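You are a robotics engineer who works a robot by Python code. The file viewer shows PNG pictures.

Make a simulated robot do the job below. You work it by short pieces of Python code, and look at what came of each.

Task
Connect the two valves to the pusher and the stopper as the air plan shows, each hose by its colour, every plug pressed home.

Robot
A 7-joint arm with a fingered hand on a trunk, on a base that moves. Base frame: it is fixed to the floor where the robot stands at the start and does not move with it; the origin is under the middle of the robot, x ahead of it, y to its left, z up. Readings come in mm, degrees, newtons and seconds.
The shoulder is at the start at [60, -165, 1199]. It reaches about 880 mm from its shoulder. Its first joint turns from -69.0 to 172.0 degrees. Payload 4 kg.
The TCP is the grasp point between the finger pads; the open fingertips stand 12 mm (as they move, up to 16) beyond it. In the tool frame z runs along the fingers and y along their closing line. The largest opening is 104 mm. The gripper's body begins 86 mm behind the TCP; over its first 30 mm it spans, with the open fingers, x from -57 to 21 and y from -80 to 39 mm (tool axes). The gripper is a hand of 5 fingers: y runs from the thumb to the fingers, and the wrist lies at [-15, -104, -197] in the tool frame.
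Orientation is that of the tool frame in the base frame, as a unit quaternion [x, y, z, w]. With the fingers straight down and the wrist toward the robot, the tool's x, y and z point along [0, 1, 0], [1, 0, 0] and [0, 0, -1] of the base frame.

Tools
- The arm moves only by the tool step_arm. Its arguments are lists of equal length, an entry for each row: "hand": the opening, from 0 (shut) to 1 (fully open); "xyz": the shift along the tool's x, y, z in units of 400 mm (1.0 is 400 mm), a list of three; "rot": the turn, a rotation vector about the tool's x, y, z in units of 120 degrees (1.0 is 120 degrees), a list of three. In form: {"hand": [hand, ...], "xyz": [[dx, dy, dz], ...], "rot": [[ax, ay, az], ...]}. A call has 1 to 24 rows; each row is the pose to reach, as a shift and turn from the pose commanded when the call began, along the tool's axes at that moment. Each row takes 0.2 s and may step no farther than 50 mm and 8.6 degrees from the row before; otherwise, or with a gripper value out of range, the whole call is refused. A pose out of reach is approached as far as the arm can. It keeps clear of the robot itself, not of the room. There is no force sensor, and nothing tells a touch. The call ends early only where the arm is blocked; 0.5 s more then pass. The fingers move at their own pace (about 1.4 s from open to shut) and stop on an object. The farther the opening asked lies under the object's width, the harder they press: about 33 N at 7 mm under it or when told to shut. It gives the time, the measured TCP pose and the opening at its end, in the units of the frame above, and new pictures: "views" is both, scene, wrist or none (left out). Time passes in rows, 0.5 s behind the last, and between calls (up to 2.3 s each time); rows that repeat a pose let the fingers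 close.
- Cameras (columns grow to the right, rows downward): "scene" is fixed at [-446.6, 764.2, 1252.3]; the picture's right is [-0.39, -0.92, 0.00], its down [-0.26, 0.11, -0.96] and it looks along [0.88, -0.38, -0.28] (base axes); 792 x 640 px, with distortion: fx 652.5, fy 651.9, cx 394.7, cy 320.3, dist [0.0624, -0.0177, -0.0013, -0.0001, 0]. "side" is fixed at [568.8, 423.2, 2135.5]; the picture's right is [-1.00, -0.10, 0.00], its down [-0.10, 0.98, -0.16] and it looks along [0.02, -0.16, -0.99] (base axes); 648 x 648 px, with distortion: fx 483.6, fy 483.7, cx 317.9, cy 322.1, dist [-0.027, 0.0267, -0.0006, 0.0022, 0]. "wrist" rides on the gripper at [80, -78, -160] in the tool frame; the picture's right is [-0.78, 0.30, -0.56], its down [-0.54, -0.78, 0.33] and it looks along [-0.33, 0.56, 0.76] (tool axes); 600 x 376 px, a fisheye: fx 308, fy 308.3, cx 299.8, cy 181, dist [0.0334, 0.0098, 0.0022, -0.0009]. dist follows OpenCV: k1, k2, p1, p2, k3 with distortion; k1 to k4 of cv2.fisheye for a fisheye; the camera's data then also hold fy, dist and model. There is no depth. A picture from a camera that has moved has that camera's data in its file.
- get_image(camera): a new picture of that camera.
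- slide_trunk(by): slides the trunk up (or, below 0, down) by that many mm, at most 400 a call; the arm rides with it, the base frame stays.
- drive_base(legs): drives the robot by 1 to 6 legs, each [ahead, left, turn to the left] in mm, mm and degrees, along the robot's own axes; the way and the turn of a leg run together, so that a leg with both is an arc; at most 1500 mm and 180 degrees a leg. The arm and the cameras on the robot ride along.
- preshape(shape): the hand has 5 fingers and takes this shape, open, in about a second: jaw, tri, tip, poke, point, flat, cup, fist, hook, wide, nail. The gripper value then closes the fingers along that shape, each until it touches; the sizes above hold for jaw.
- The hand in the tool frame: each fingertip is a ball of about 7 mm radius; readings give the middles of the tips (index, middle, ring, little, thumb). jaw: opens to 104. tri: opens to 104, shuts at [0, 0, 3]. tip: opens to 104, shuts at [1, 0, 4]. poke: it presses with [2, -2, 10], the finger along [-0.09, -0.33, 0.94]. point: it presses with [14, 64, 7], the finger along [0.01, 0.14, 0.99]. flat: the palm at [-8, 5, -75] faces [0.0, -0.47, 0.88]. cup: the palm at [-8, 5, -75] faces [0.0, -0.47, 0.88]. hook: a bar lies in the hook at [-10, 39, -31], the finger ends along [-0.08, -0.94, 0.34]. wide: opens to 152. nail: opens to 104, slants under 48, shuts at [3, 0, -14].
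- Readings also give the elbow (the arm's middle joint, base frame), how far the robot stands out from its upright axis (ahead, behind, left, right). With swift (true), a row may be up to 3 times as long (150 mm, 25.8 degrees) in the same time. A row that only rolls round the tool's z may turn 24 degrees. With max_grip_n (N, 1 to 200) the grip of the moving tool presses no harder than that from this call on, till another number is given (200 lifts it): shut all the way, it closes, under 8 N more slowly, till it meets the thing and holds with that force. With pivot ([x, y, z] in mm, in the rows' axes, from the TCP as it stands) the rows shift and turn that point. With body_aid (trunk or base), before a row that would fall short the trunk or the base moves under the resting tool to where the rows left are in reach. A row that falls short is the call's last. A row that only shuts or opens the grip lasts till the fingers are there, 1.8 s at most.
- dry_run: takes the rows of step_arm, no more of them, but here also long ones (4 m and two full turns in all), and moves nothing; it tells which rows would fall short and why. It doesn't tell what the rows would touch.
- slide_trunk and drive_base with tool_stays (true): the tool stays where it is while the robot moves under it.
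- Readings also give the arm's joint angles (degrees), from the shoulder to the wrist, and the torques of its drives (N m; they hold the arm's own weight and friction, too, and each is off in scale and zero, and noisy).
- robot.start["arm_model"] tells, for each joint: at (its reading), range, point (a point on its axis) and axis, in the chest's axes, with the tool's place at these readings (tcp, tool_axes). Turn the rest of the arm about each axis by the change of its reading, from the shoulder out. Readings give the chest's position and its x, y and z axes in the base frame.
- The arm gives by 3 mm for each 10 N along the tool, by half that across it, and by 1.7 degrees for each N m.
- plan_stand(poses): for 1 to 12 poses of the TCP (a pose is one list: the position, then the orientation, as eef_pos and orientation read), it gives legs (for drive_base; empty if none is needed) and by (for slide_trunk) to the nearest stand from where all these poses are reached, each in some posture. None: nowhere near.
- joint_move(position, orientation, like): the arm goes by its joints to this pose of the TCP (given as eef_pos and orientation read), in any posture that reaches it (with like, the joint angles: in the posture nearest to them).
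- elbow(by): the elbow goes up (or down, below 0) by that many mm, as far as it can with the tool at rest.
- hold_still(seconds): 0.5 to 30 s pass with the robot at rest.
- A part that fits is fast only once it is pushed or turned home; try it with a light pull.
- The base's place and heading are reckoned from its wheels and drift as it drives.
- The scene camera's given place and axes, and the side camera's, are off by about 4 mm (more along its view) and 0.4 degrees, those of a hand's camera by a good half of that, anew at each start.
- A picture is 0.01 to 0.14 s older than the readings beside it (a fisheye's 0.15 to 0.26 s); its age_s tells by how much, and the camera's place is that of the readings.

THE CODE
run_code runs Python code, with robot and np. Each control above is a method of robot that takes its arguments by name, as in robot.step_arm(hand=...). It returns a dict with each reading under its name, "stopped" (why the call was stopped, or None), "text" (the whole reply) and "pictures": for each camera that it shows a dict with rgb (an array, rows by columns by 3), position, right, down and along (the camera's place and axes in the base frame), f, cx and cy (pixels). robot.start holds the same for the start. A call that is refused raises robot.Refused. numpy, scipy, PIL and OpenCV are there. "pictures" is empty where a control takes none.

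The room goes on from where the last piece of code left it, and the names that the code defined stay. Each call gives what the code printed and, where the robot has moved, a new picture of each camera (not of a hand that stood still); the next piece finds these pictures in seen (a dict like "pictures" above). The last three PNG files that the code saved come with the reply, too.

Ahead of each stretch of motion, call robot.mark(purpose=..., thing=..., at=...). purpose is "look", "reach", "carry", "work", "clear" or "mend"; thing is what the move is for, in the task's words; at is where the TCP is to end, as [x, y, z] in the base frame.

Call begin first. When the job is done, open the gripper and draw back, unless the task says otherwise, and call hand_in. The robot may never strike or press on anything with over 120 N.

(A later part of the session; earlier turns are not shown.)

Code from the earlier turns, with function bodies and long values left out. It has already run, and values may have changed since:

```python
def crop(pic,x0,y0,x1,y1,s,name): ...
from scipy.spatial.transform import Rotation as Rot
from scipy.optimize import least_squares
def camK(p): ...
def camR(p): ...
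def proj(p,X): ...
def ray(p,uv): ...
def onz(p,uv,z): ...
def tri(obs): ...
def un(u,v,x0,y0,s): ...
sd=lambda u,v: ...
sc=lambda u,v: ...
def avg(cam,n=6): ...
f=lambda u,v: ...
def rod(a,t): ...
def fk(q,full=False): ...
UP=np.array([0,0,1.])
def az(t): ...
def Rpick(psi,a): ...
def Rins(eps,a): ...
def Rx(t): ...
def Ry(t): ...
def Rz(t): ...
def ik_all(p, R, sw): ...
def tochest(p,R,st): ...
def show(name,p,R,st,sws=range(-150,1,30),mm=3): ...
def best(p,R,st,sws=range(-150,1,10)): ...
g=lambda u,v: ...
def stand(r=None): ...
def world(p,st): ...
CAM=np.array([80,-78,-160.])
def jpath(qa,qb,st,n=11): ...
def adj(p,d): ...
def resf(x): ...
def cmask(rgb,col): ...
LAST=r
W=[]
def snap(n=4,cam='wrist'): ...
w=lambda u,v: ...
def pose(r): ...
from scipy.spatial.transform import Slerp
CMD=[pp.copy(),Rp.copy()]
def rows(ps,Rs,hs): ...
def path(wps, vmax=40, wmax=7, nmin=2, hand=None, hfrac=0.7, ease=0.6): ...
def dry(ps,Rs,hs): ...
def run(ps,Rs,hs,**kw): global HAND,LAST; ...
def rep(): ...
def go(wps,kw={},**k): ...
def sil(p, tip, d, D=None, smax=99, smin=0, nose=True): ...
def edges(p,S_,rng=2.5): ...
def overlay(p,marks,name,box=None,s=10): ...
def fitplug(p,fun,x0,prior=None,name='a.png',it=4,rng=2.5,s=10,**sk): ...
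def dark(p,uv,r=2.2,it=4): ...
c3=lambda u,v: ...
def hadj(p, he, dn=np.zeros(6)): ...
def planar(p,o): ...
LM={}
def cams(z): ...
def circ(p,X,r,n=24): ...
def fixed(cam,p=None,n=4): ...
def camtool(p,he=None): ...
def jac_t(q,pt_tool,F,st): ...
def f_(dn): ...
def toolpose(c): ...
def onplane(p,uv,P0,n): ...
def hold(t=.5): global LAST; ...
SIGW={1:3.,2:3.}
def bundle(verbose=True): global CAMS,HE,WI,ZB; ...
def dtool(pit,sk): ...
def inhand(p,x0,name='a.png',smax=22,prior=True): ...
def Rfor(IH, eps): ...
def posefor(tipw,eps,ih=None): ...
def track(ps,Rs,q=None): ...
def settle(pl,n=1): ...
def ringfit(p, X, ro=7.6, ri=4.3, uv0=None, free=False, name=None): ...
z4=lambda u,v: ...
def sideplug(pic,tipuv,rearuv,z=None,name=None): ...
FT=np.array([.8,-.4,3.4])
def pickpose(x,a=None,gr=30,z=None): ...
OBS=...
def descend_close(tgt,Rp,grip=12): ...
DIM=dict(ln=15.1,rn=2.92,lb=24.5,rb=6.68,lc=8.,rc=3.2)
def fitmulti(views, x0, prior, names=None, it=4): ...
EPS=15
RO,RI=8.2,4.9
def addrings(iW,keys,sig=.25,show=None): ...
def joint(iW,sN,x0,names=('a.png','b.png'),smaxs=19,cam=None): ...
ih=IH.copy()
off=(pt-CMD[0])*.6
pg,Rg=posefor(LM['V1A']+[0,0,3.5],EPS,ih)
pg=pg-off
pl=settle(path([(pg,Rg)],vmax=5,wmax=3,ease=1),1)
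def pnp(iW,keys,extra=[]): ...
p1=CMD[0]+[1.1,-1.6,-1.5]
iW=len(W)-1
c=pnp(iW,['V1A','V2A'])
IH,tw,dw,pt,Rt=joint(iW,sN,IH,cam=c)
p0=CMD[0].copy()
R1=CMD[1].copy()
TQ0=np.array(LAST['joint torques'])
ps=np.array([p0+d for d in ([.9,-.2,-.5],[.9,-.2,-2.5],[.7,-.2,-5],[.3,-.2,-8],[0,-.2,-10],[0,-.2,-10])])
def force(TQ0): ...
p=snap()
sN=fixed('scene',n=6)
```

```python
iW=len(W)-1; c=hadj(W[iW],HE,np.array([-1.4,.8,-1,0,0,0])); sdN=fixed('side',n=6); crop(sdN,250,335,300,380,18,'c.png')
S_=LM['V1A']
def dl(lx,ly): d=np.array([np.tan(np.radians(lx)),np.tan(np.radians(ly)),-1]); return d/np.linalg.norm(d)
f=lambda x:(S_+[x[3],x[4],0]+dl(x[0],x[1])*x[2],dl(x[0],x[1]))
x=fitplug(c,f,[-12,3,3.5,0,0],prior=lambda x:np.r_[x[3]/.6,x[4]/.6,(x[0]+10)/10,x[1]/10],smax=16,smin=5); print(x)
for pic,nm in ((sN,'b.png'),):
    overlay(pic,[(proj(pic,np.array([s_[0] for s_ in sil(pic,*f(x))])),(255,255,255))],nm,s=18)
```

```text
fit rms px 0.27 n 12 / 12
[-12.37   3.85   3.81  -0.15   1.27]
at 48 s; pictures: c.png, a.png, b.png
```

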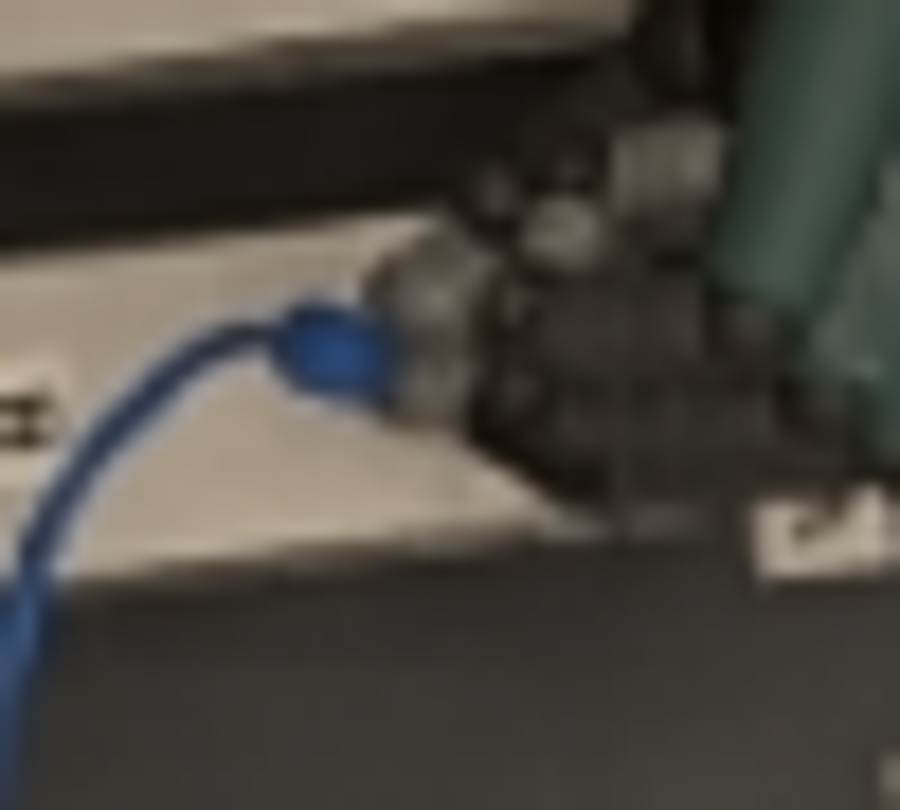

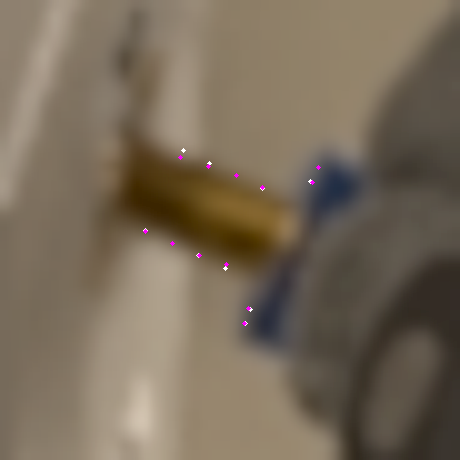

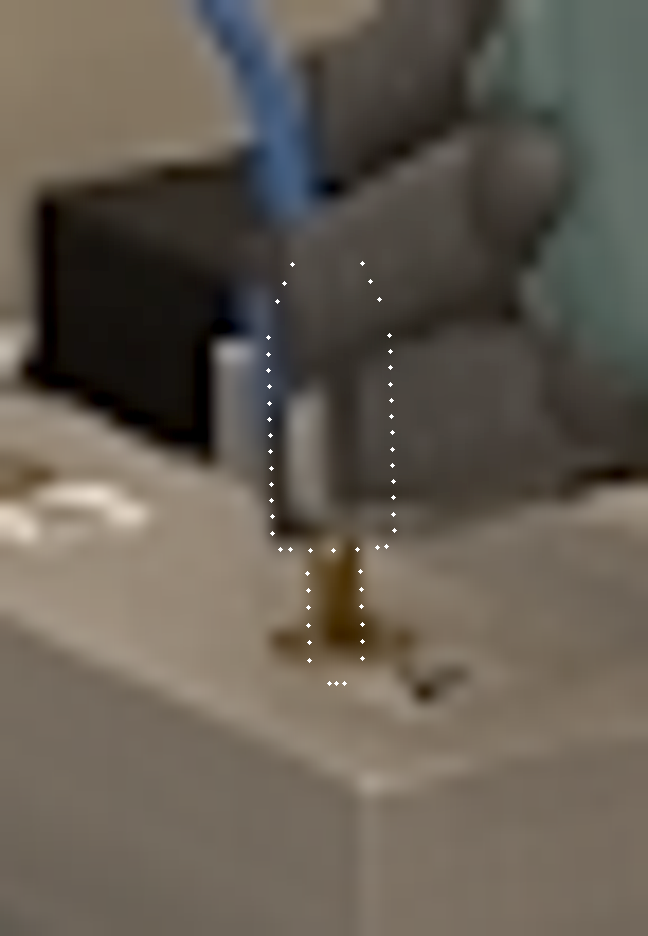

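```python
top=onz(sdN,un(330,352,250,335,18),S_[2]+37); print(top-S_)
ax=(top-S_)/np.linalg.norm(top-S_); Gp=S_+ax*25
tool_off=np.array([-1.2,.5,-.5]); R1=CMD[1].copy(); pn=Gp-R1@FT-tool_off; print(Gp,pn-CMD[0])
robot.mark(purpose="mend",thing="blue hose's plug at valve 1 A",at=pn.tolist())
p0=CMD[0].copy()
ps=np.array([p0,p0+(pn-p0)*.25,p0+(pn-p0)*.75,pn,pn])
run(ps,np.array([R1]*5),[.24]*5)
p=snap(); crop(p,215,190,335,280,9,'a.png'); sN=fixed('scene',n=6); crop(sN,360,305,405,350,18,'b.png'); sdN=fixed('side',n=6); crop(sdN,250,335,300,380,18,'c.png')
```

```text
[ 7.81  0.98 37.  ]
[700.27 314.73 877.13] [8.2  1.77 4.27]
eef [697.8 313.4 878.6] err [-1.09 -0.36 -1.38] [0.08 0.23 0.19] w 27.4 tips [-1.0, 18.6, 3.6] [-0.3, -21.1, 2.2] 
 q [35.2, 46.4, -81.6, 106.2, -40.9, -18.9, 23.2] tq [11.13, 4.56, 5.93, 5.25, -0.2, -0.1, 0.0] chest z 1298.7
at 50 s; pictures: scene, wrist, side, a.png, b.png, c.png
```

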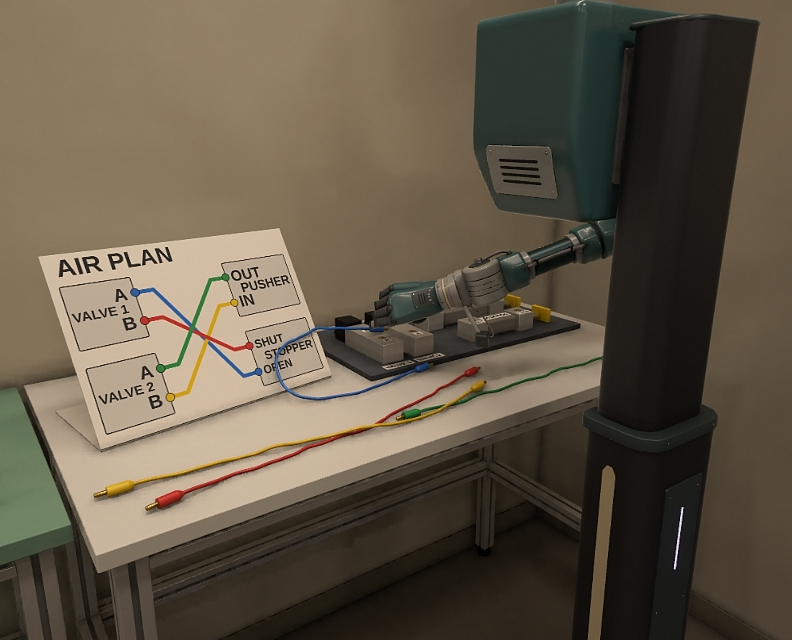

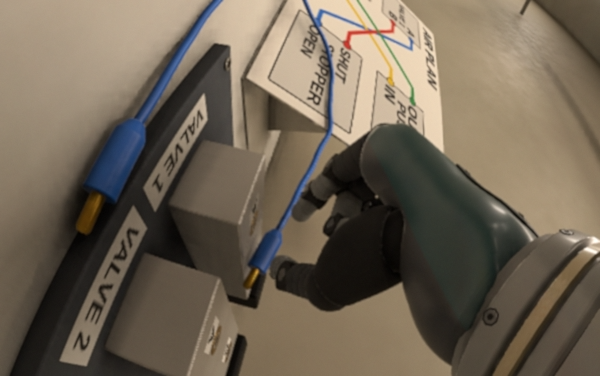

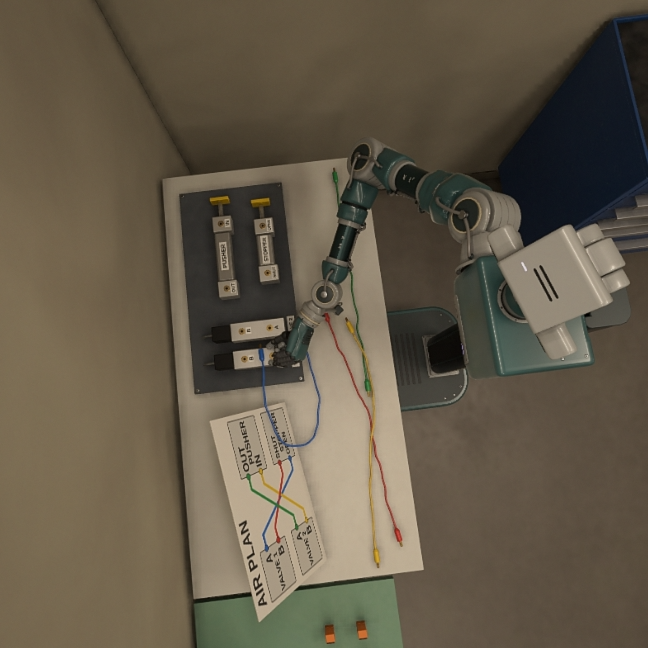

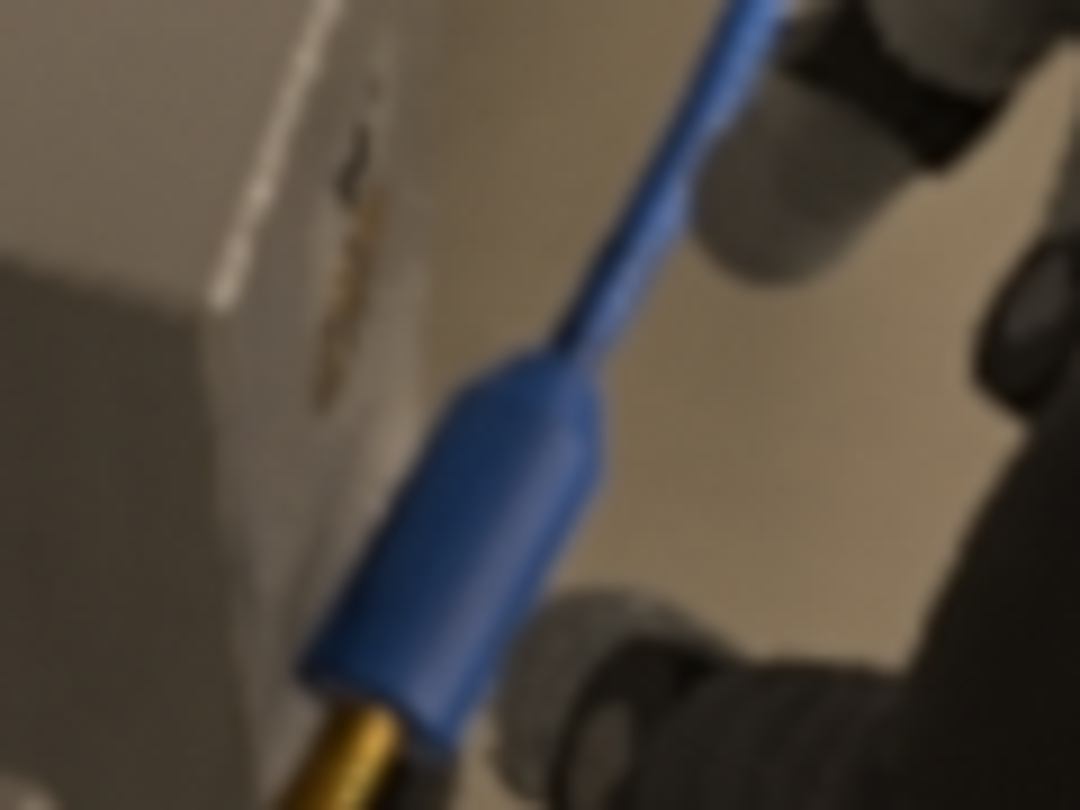

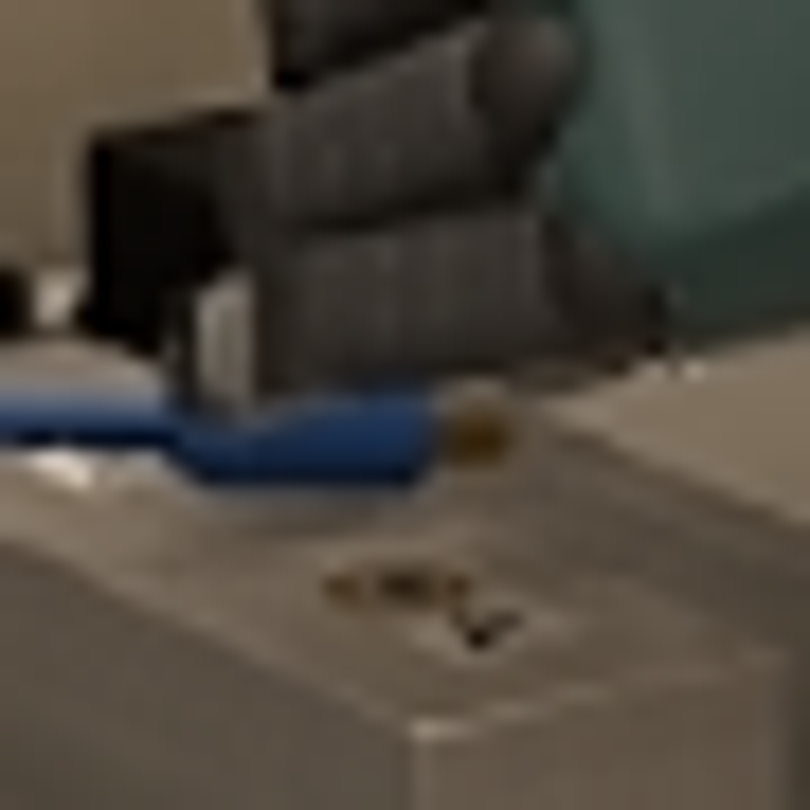

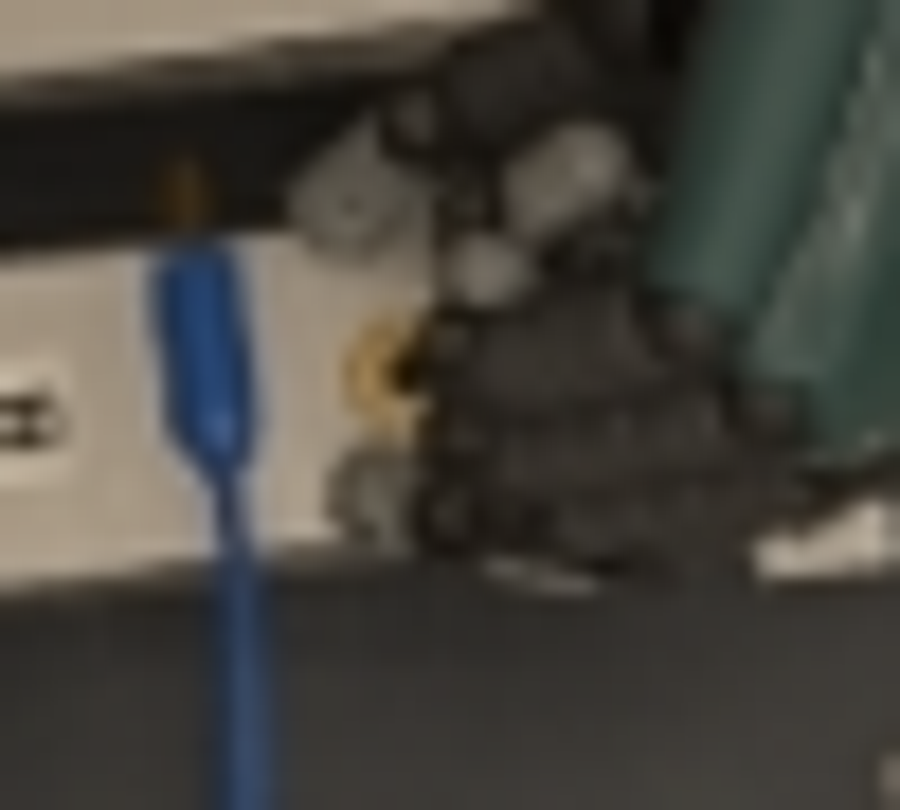

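```python
robot.mark(purpose="mend",thing="blue hose's plug on valve 1",at=[660,300,960])
R1=Slerp([0,1],Rot.from_matrix([CMD[1],Rpick(100,0)]))(.45).as_matrix()
pl=path([(CMD[0]+[-22,-6,14],CMD[1]),([650,300,965],R1)],vmax=25,ease=.8); print(dry(*pl)[:30])
run(*pl)
LAST=robot.preshape(shape='nail'); HAND=1.; rep(); print(LAST['fingertips'])
p=snap(); sdN=fixed('side',n=6); crop(sdN,220,300,400,480,6,'c.png')
```

```text
every row is in reach
fingerti
eef [649.6 299.4 964.7] err [-0.4 -0.6 -0.3] [-0.06  0.04  0.1 ] w 27.4 tips [-1.0, 18.6, 3.6] [-0.3, -21.1, 2.2] 
 q [34.0, 42.0, -73.6, 130.3, -11.2, -66.9, 31.5] tq [9.49, 3.38, 5.87, 5.3, -0.93, 0.31, 0.07] chest z 1299.0
eef [649.7 299.2 964.5] err [-0.3 -0.8 -0.5] [-0.1   0.03  0.21] w 97.0 tips [0.3, 58.8, 2.0] [-0.2, -59.0, 2.3] 
 q [33.9, 42.0, -73.7, 130.2, -11.3, -66.9, 31.5] tq [10.03, 2.89, 5.72, 5.35, -0.86, 0.37, 0.03] chest z 1299.0
[[0.3, 58.8, 2.0], [-8.4, -3.7, -47.1], [-24.9, -7.1, -55.8], [-35.6, -8.1, -62.5], [-0.2, -59.0, 2.3]]
at 55 s; pictures: scene, wrist, side, c.png
```

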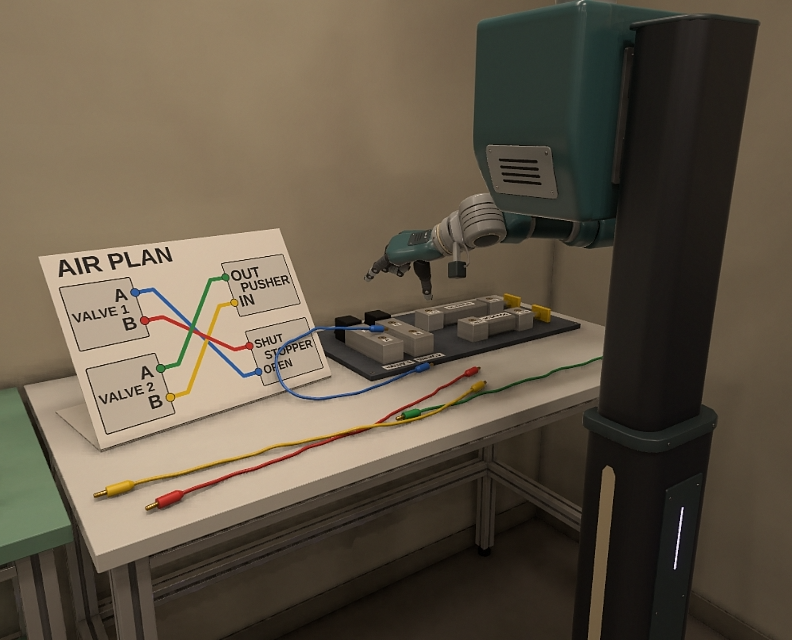

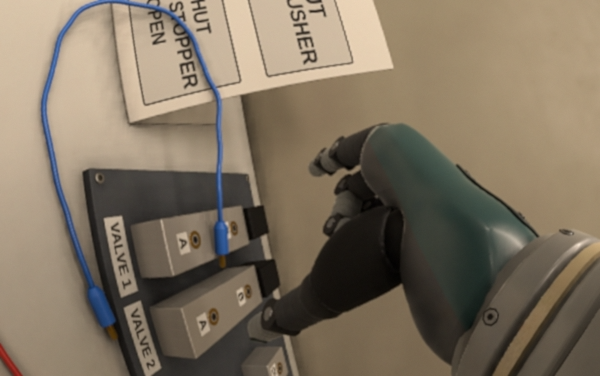

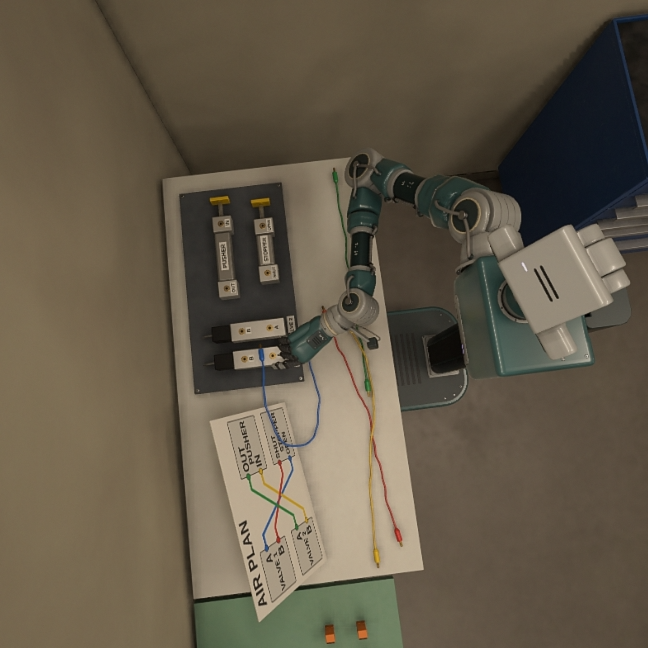

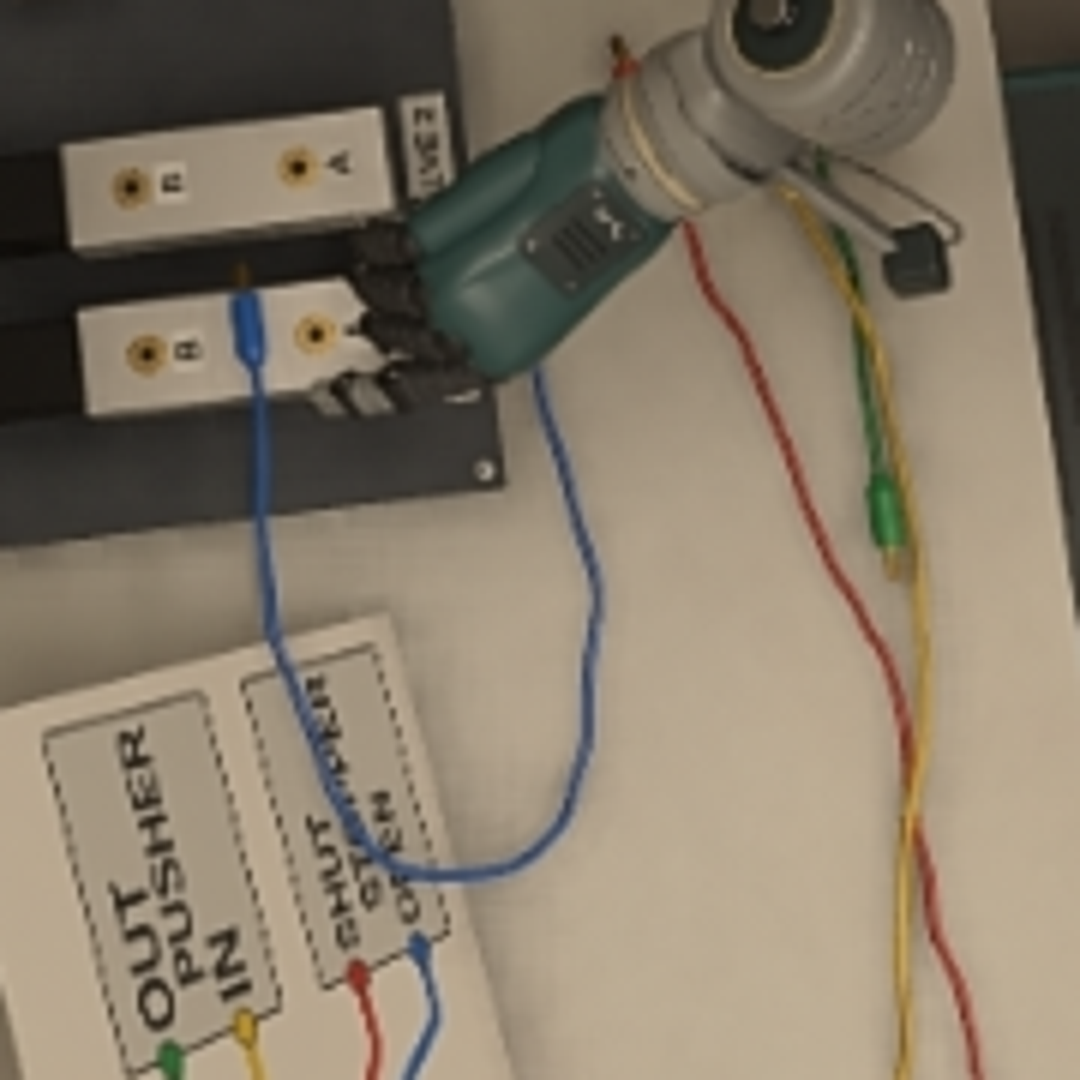

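```python
iW=len(W)-1; SIGW[iW]=1.
addrings(iW,['V1A','V2A','V2B']); OBS.append((iW,'bscrewFL',dark(W[iW],(100,179)),.25))
bundle(False); print(HE,LM['V1A'])
c=CAMS[iW]; VZ=LM['V1A'][2]
xs=sideplug(fixed('side',sdN),un(241,265,220,300,6),un(253,370,220,300,6),z=VZ+6.6)
xw=sideplug(c,(223,267),(221,221),z=VZ+6.6,name='a.png')
G=np.array([xw[0],xw[1],VZ+6.6])-az(xw[2])*28; Rp=Rpick(xw[2]+180,0); print(G)
pl=settle(path([(G+[-10,0,35],Rp)],vmax=25,ease=.8,hand=.22,hfrac=.6,nmin=9),2); print(len(pl[0]),dry(*pl))
run(*pl); print(LAST['fingertips'])
p=snap(); crop(p,220,170,380,310,7,'b.png'); sN=fixed('scene',n=6); crop(sN,345,275,415,345,14,'c.png')
```

```text
V1A pred [194.35 239.74] ring [194.81 239.23] dark [194.94 239.18]
V2A pred [212.75 316.92] ring [213.25 316.23] dark [213.6  316.18]
V2B pred [247.29 291.58] ring [247.63 290.92] dark [248.02 291.  ]
[-0.07  0.62 -0.65 -0.02  0.15  0.19] [695.26 314.09 852.61]
fit rms px 0.3 n 54 / 54
[730.9  287.09 859.21] -77.16555702197448 [731.99 283.86 -76.81]
fit rms px 0.47 n 51 / 51
[728.18 286.68 859.21] -95.41518101292168 [727.27 285.21 -93.45]
[728.96 313.16 859.21]
14 every row is in reach
fingertips at the last pose, as now bent (base frame): [[777.0, 310.0, 892.0], [714.0, 304.0, 941.0], [711.0, 289.0, 950.0], [709.0, 278.0, 956.0], [660.0, 317.0, 892.0]]
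eef [718.9 313.5 894.7] err [-0.06  0.34  0.49] [0.17 0.16 0.05] w 22.5 tips [2.9, 18.2, -13.9] [2.5, -20.2, -14.6] 
 q [29.0, 17.5, -50.6, 102.6, -0.2, -91.8, 64.7] tq [12.42, 0.05, 4.63, 5.3, -0.69, 0.34, -0.06] chest z 1300.0
[[2.9, 18.2, -13.9], [-8.4, -3.7, -47.1], [-25.5, -6.7, -54.8], [-35.6, -8.1, -62.5], [2.5, -20.2, -14.6]]
at 60 s; pictures: scene, wrist, side, a.png, b.png, c.png
```

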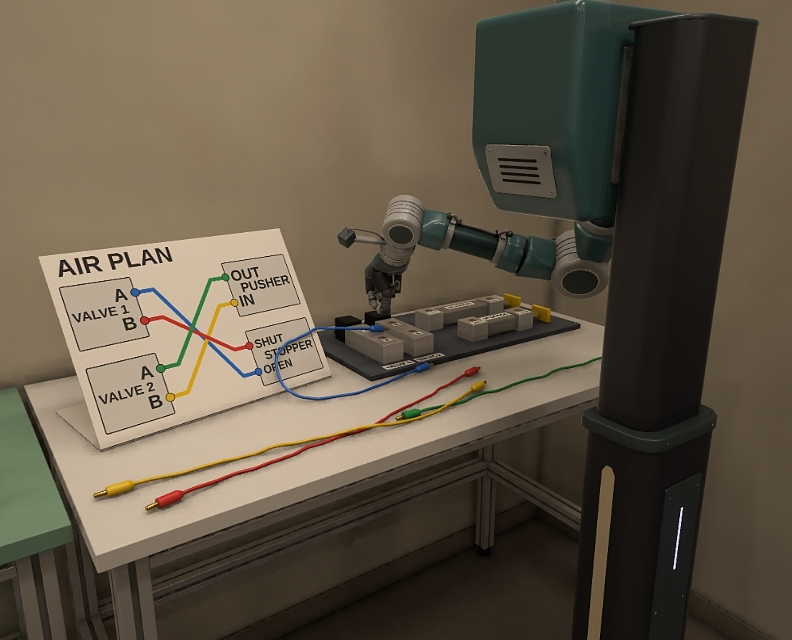

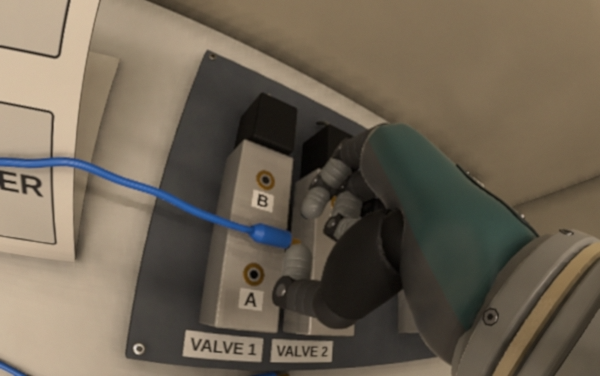

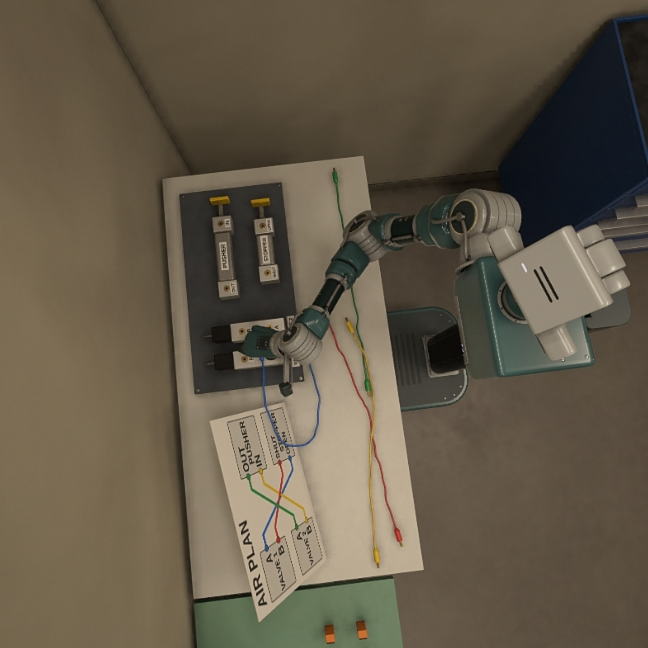

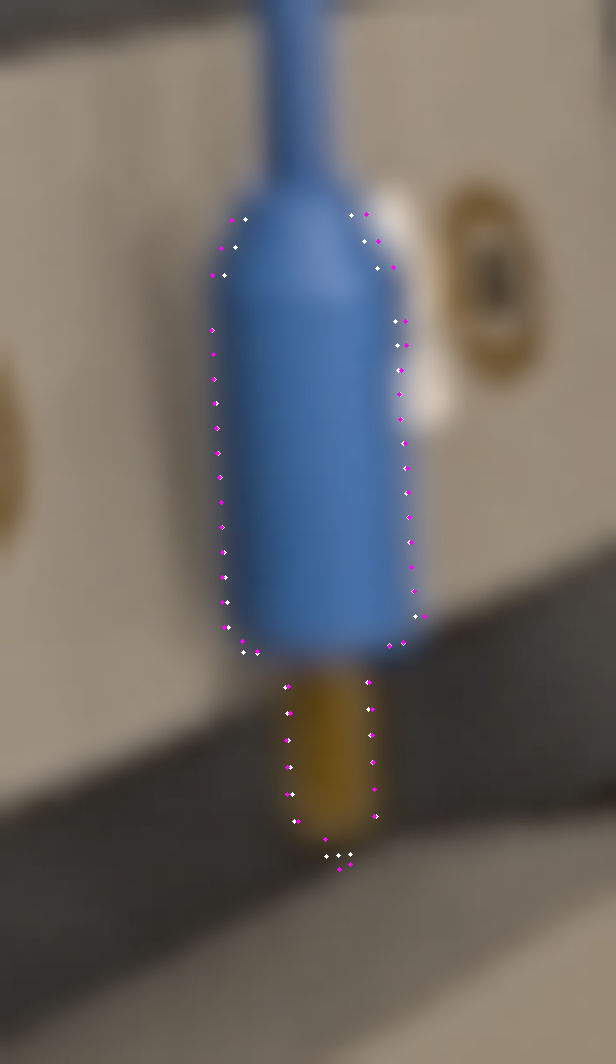

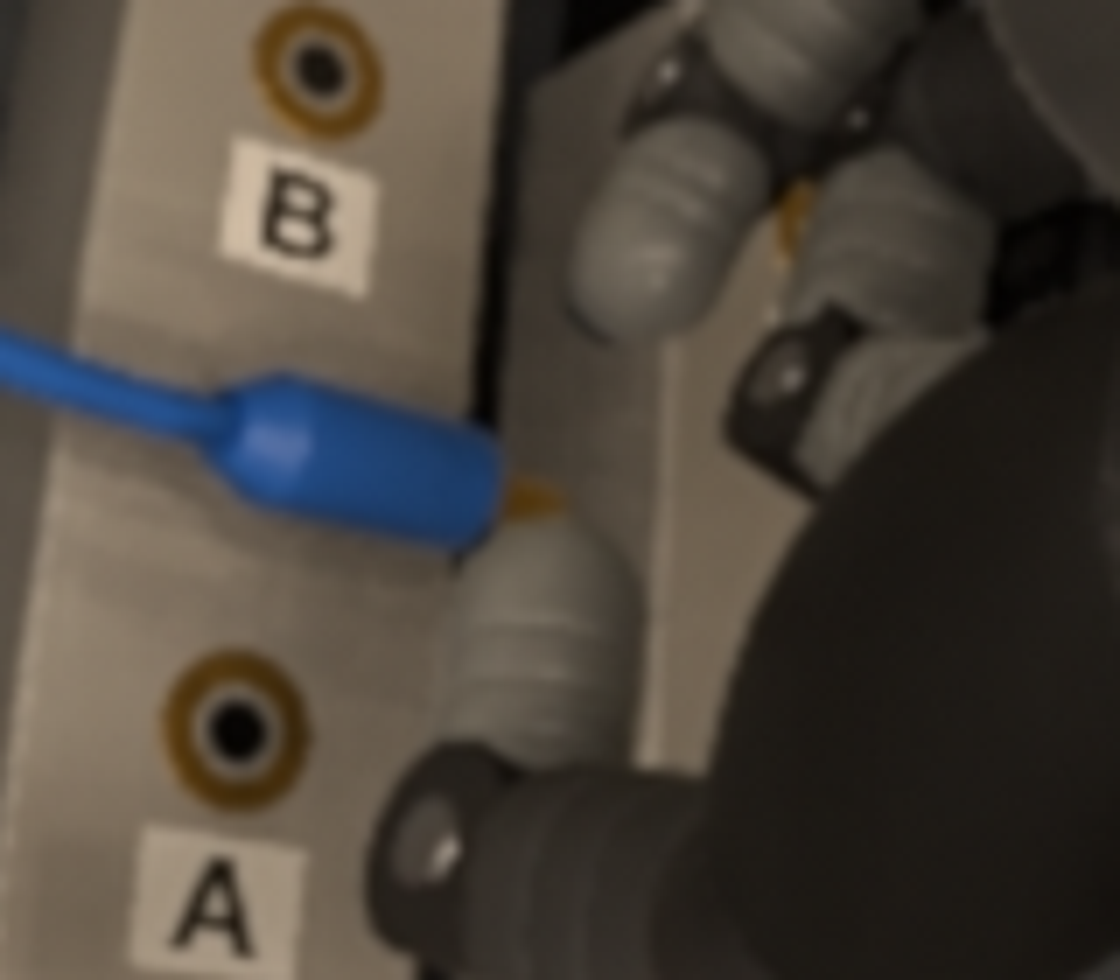

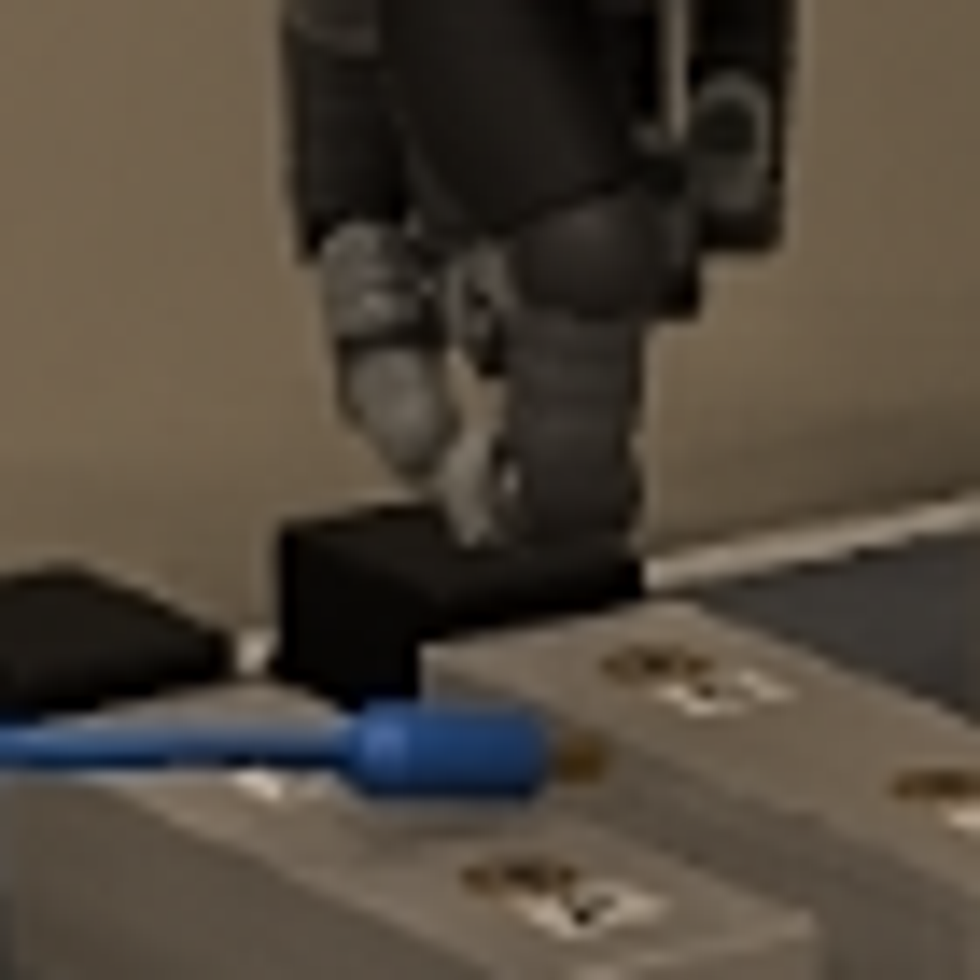

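```python
iW=len(W)-1; addrings(iW,['V1A','V1B'],.2); OBS.append((iW,'bscrewFL',dark(W[iW],(138,349)),.25)); bundle(False); print(HE,LM['V1A'],LM['V1B'])
sN=fixed('scene',sN); sdN=fixed('side',sdN)
def d3(ps,el): return az(ps)*np.cos(np.radians(el))+UP*np.sin(np.radians(el))
f=lambda x:(x[:3],d3(x[3],x[4]))
x3,s3=fitmulti([(CAMS[iW],f,dict(smin=13,nose=False),3,.3),(CAMS[iW-1],f,{},3,.3),(sN,f,{},1.6,.3),(sdN,f,{},1.5,.3)],[731,285,857,-78,-9],lambda x:[0],['a.png','b.png','c.png',None],it=6); print(x3,s3)
print(x3[:3]-30*d3(*x3[3:]),LM['V1A'][2])
```

```text
V1A pred [252.93 273.29] ring [253.28 274.08] dark [253.   275.01]
V1B pred [265.14 179.77] ring [265.15 179.84] dark [265.38 179.56]
[-0.22  0.59 -0.77 -0.03  0.16  0.21] [694.91 314.02 852.65] [768.43 329.91 852.72]
[731.69 286.96 856.05 -74.02 -12.92] [0.22 0.12 0.23 0.46 0.51]
[723.64 315.07 862.75] 852.6516041566464
at 60 s; pictures: a.png, b.png, c.png
```

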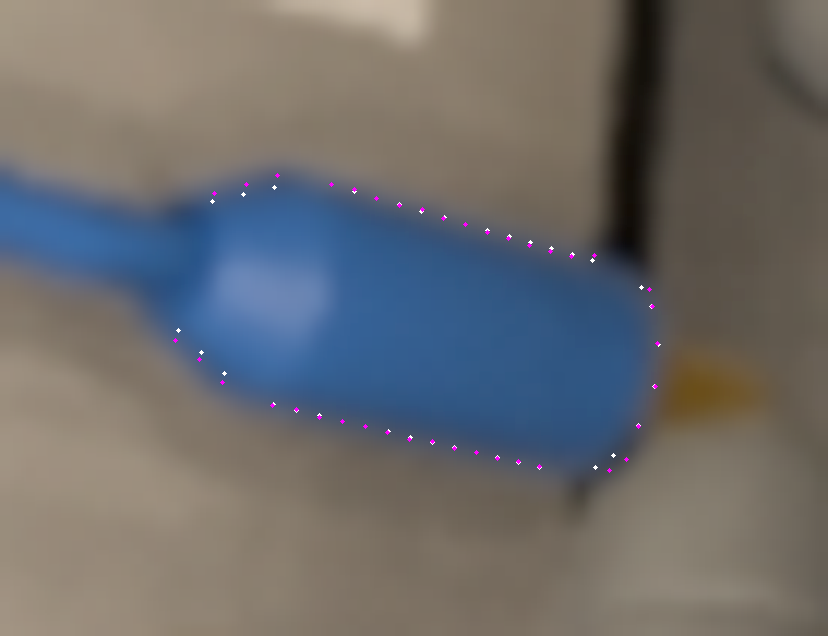

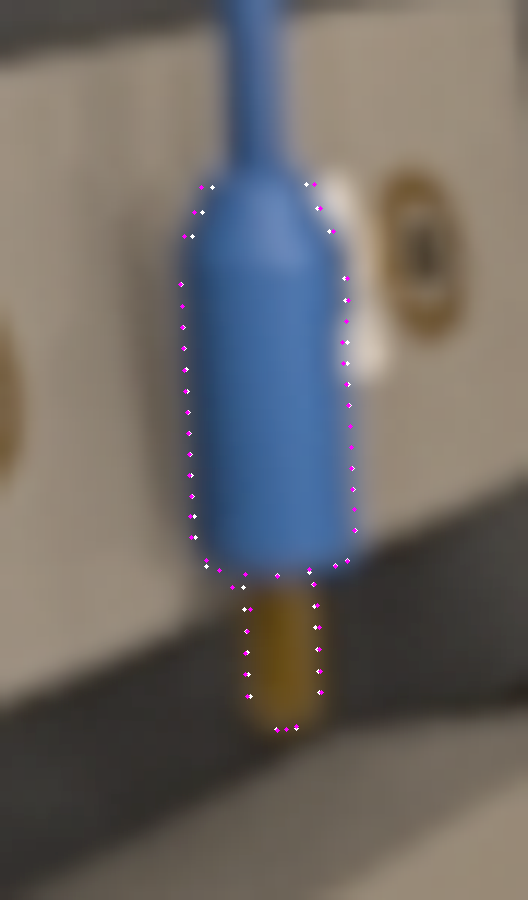

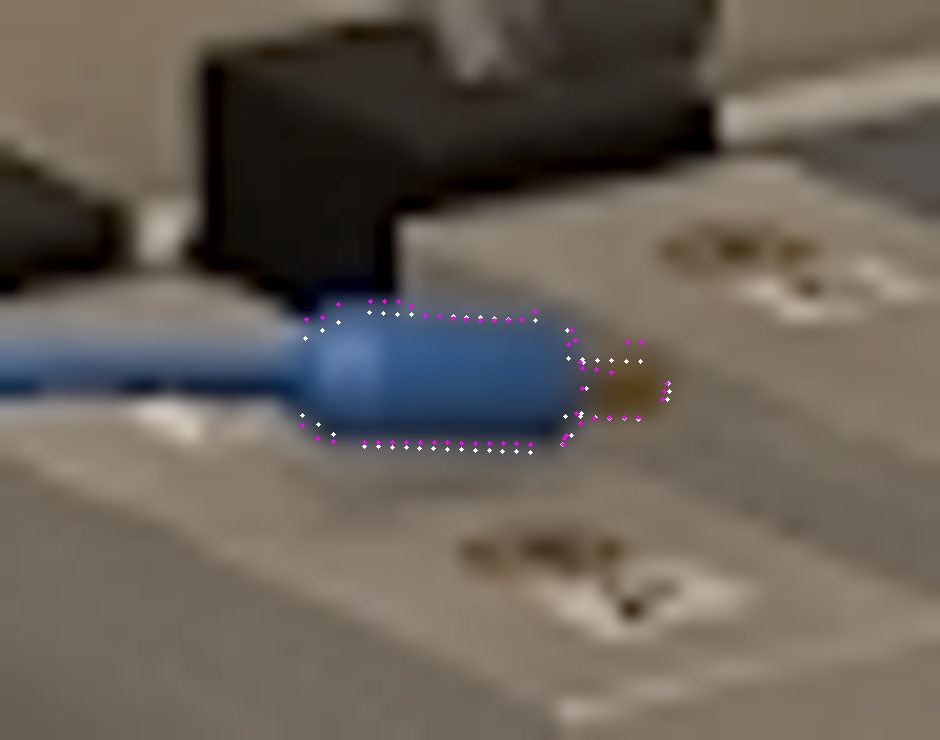

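```python
FTN=np.array([2.7,-.3,-14.2])
G=x3[:3]-29*d3(*x3[3:]); Rp=Rpick(x3[3]+180,0); tgt=G+UP*2-Rp@FTN; print(tgt)
ps,Rs,hs=settle(path([(tgt+UP*16,Rp),(tgt,Rp)],nmin=5,vmax=12,wmax=5,ease=.9),5); hs[-4:]=0
run(ps,Rs,hs,max_grip_n=10); print(LAST['fingertips'])
p=snap(); crop(p,240,180,380,310,8,'b.png'); sN=fixed('scene',n=6); crop(sN,350,295,410,345,16,'c.png')
```

```text
[724.94 311.62 850.33]
eef [724.3 310.9 850.9] err [-0.64 -0.72  0.57] [-0.32 -0.05  0.12] w 8.5 tips [3.0, 10.5, -13.4] [3.2, -14.2, -15.2] 
 q [28.6, 24.0, -53.6, 98.9, 8.5, -72.8, 51.3] tq [12.57, 0.86, 5.16, 5.6, -0.52, 0.37, 0.0] chest z 1298.5
[[3.0, 10.5, -13.4], [-8.1, -4.6, -56.7], [-24.8, -6.5, -63.7], [-36.2, -6.6, -68.4], [3.2, -14.2, -15.2]]
at 63 s; pictures: scene, wrist, side, b.png, c.png
```

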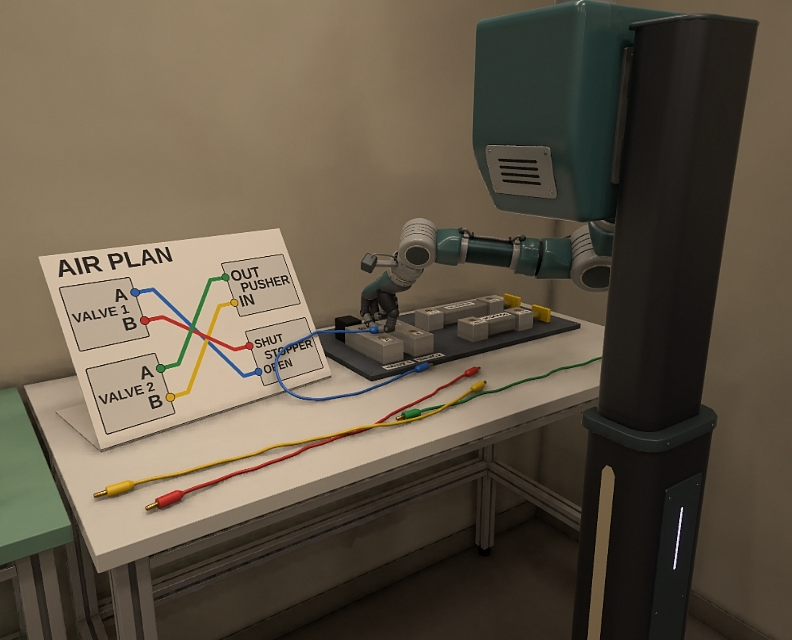

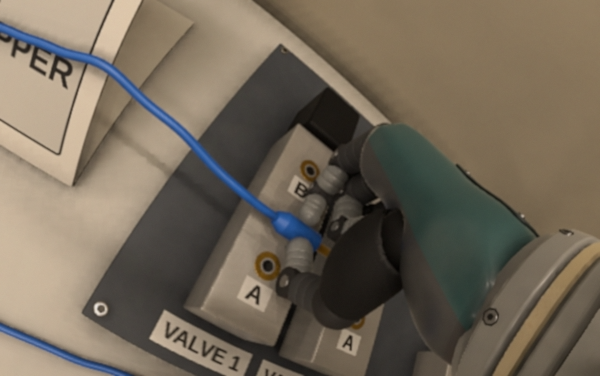

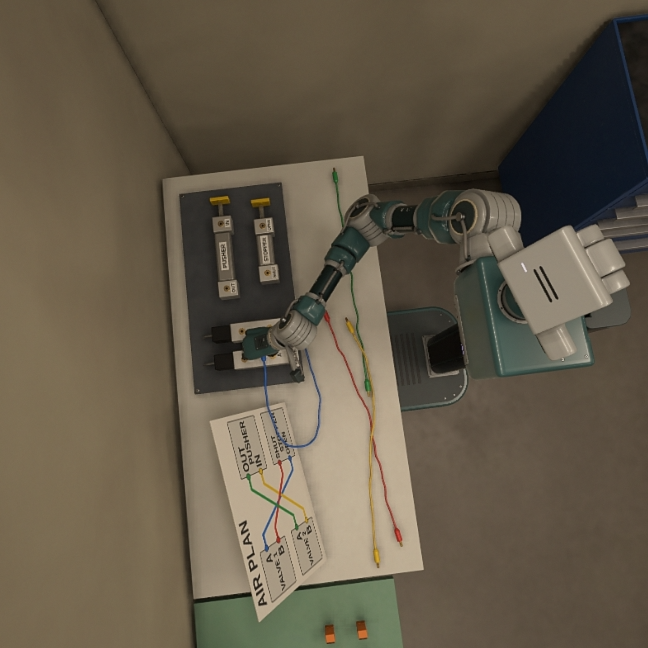

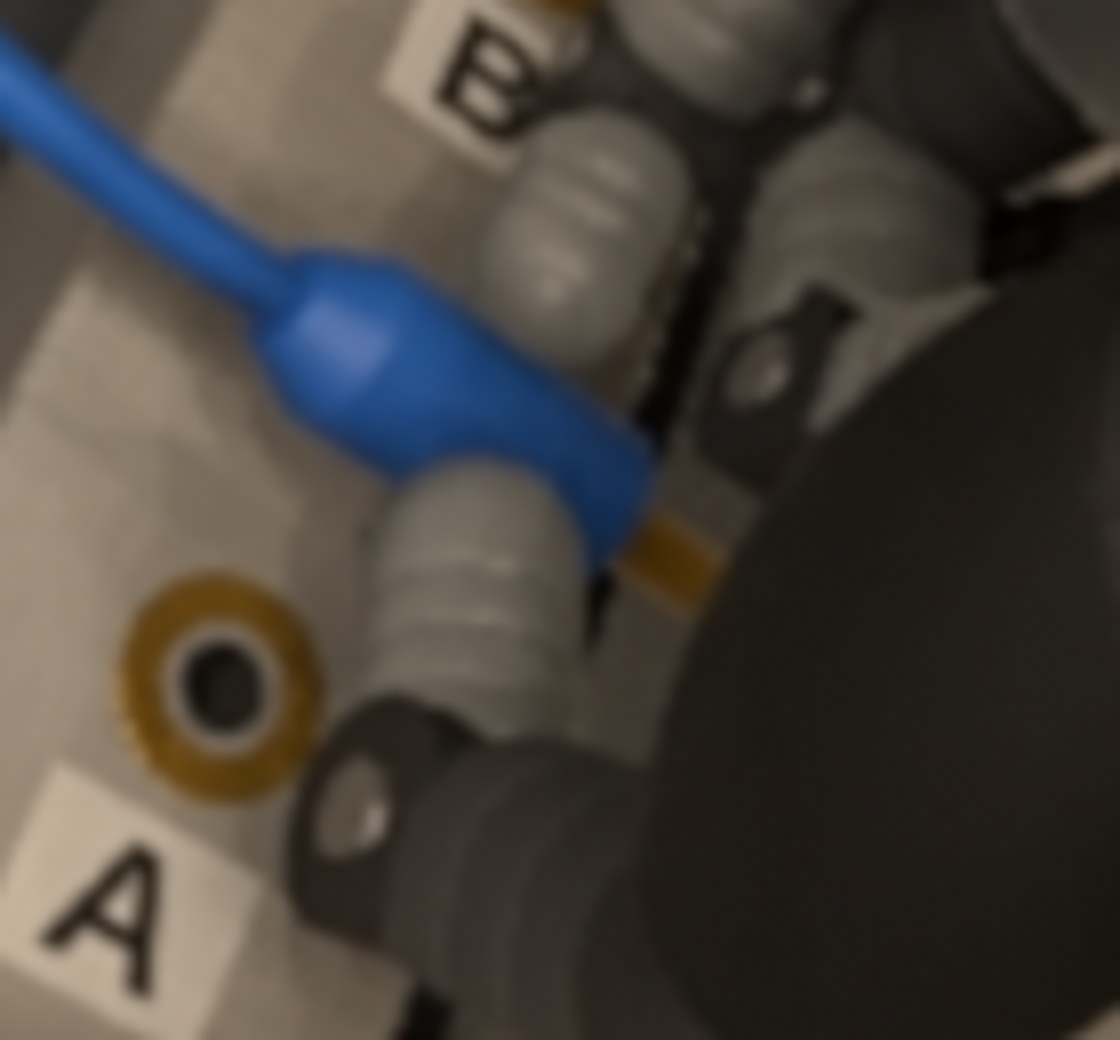

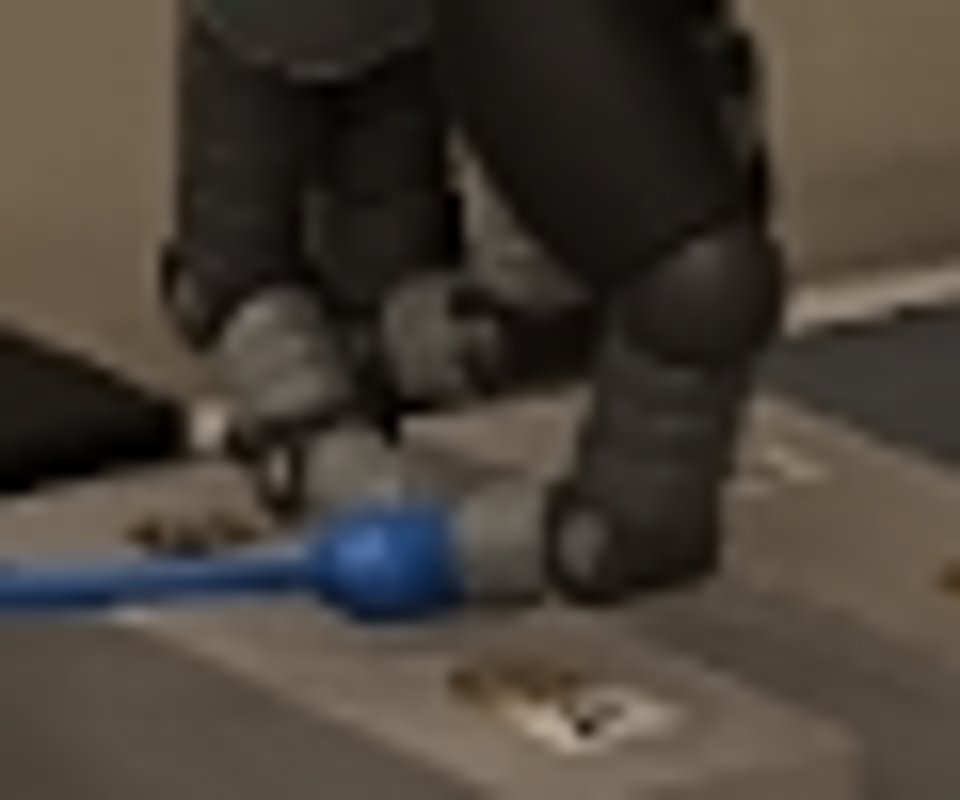

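```python
iW=len(W)-1; addrings(iW,['V1A','V1B'],.2); OBS.append((iW,'bscrewFL',dark(W[iW],(100,309)),.25)); bundle(False); print(HE,LM['V1A'],LM['V1B'])
sN=fixed('scene',sN); DIM['lb']=25.5
x4,s4=fitmulti([(CAMS[iW],f,dict(smin=5),3,.3),(sN,f,dict(smin=34,nose=False),1.6,.3)],np.r_[G+29*d3(-74,-3)-[0,0,1],-74,-3],lambda x:[0],['a.png','b.png'],it=6); print(x4,s4)
pt,Rt=toolpose(CAMS[iW]); print('grasp',x4[:3]-29*d3(*x4[3:]),'in tool',Rt.T@(x4[:3]-29*d3(*x4[3:])-pt),Rt.T@d3(*x4[3:]),pt)
```

```text
V1A pred [264.55 266.17] ring [267.3  265.63] dark [264.81 264.59]
V1B pred [307.44 171.15] ring [309.58 170.42] dark [309.54 170.5 ]
[-0.51  0.74 -0.6  -0.02  0.2   0.22] [695.13 313.91 852.71] [768.55 329.8  852.79]
[730.23 287.77 867.3  -72.05   8.43] [1.78 0.55 3.07 2.07 4.24]
grasp [721.39 315.06 863.05] in tool [  5.01  -1.1  -13.23] [-0.99  0.04 -0.14] [723.86 310.48 849.84]
at 63 s; pictures: a.png, b.png
```

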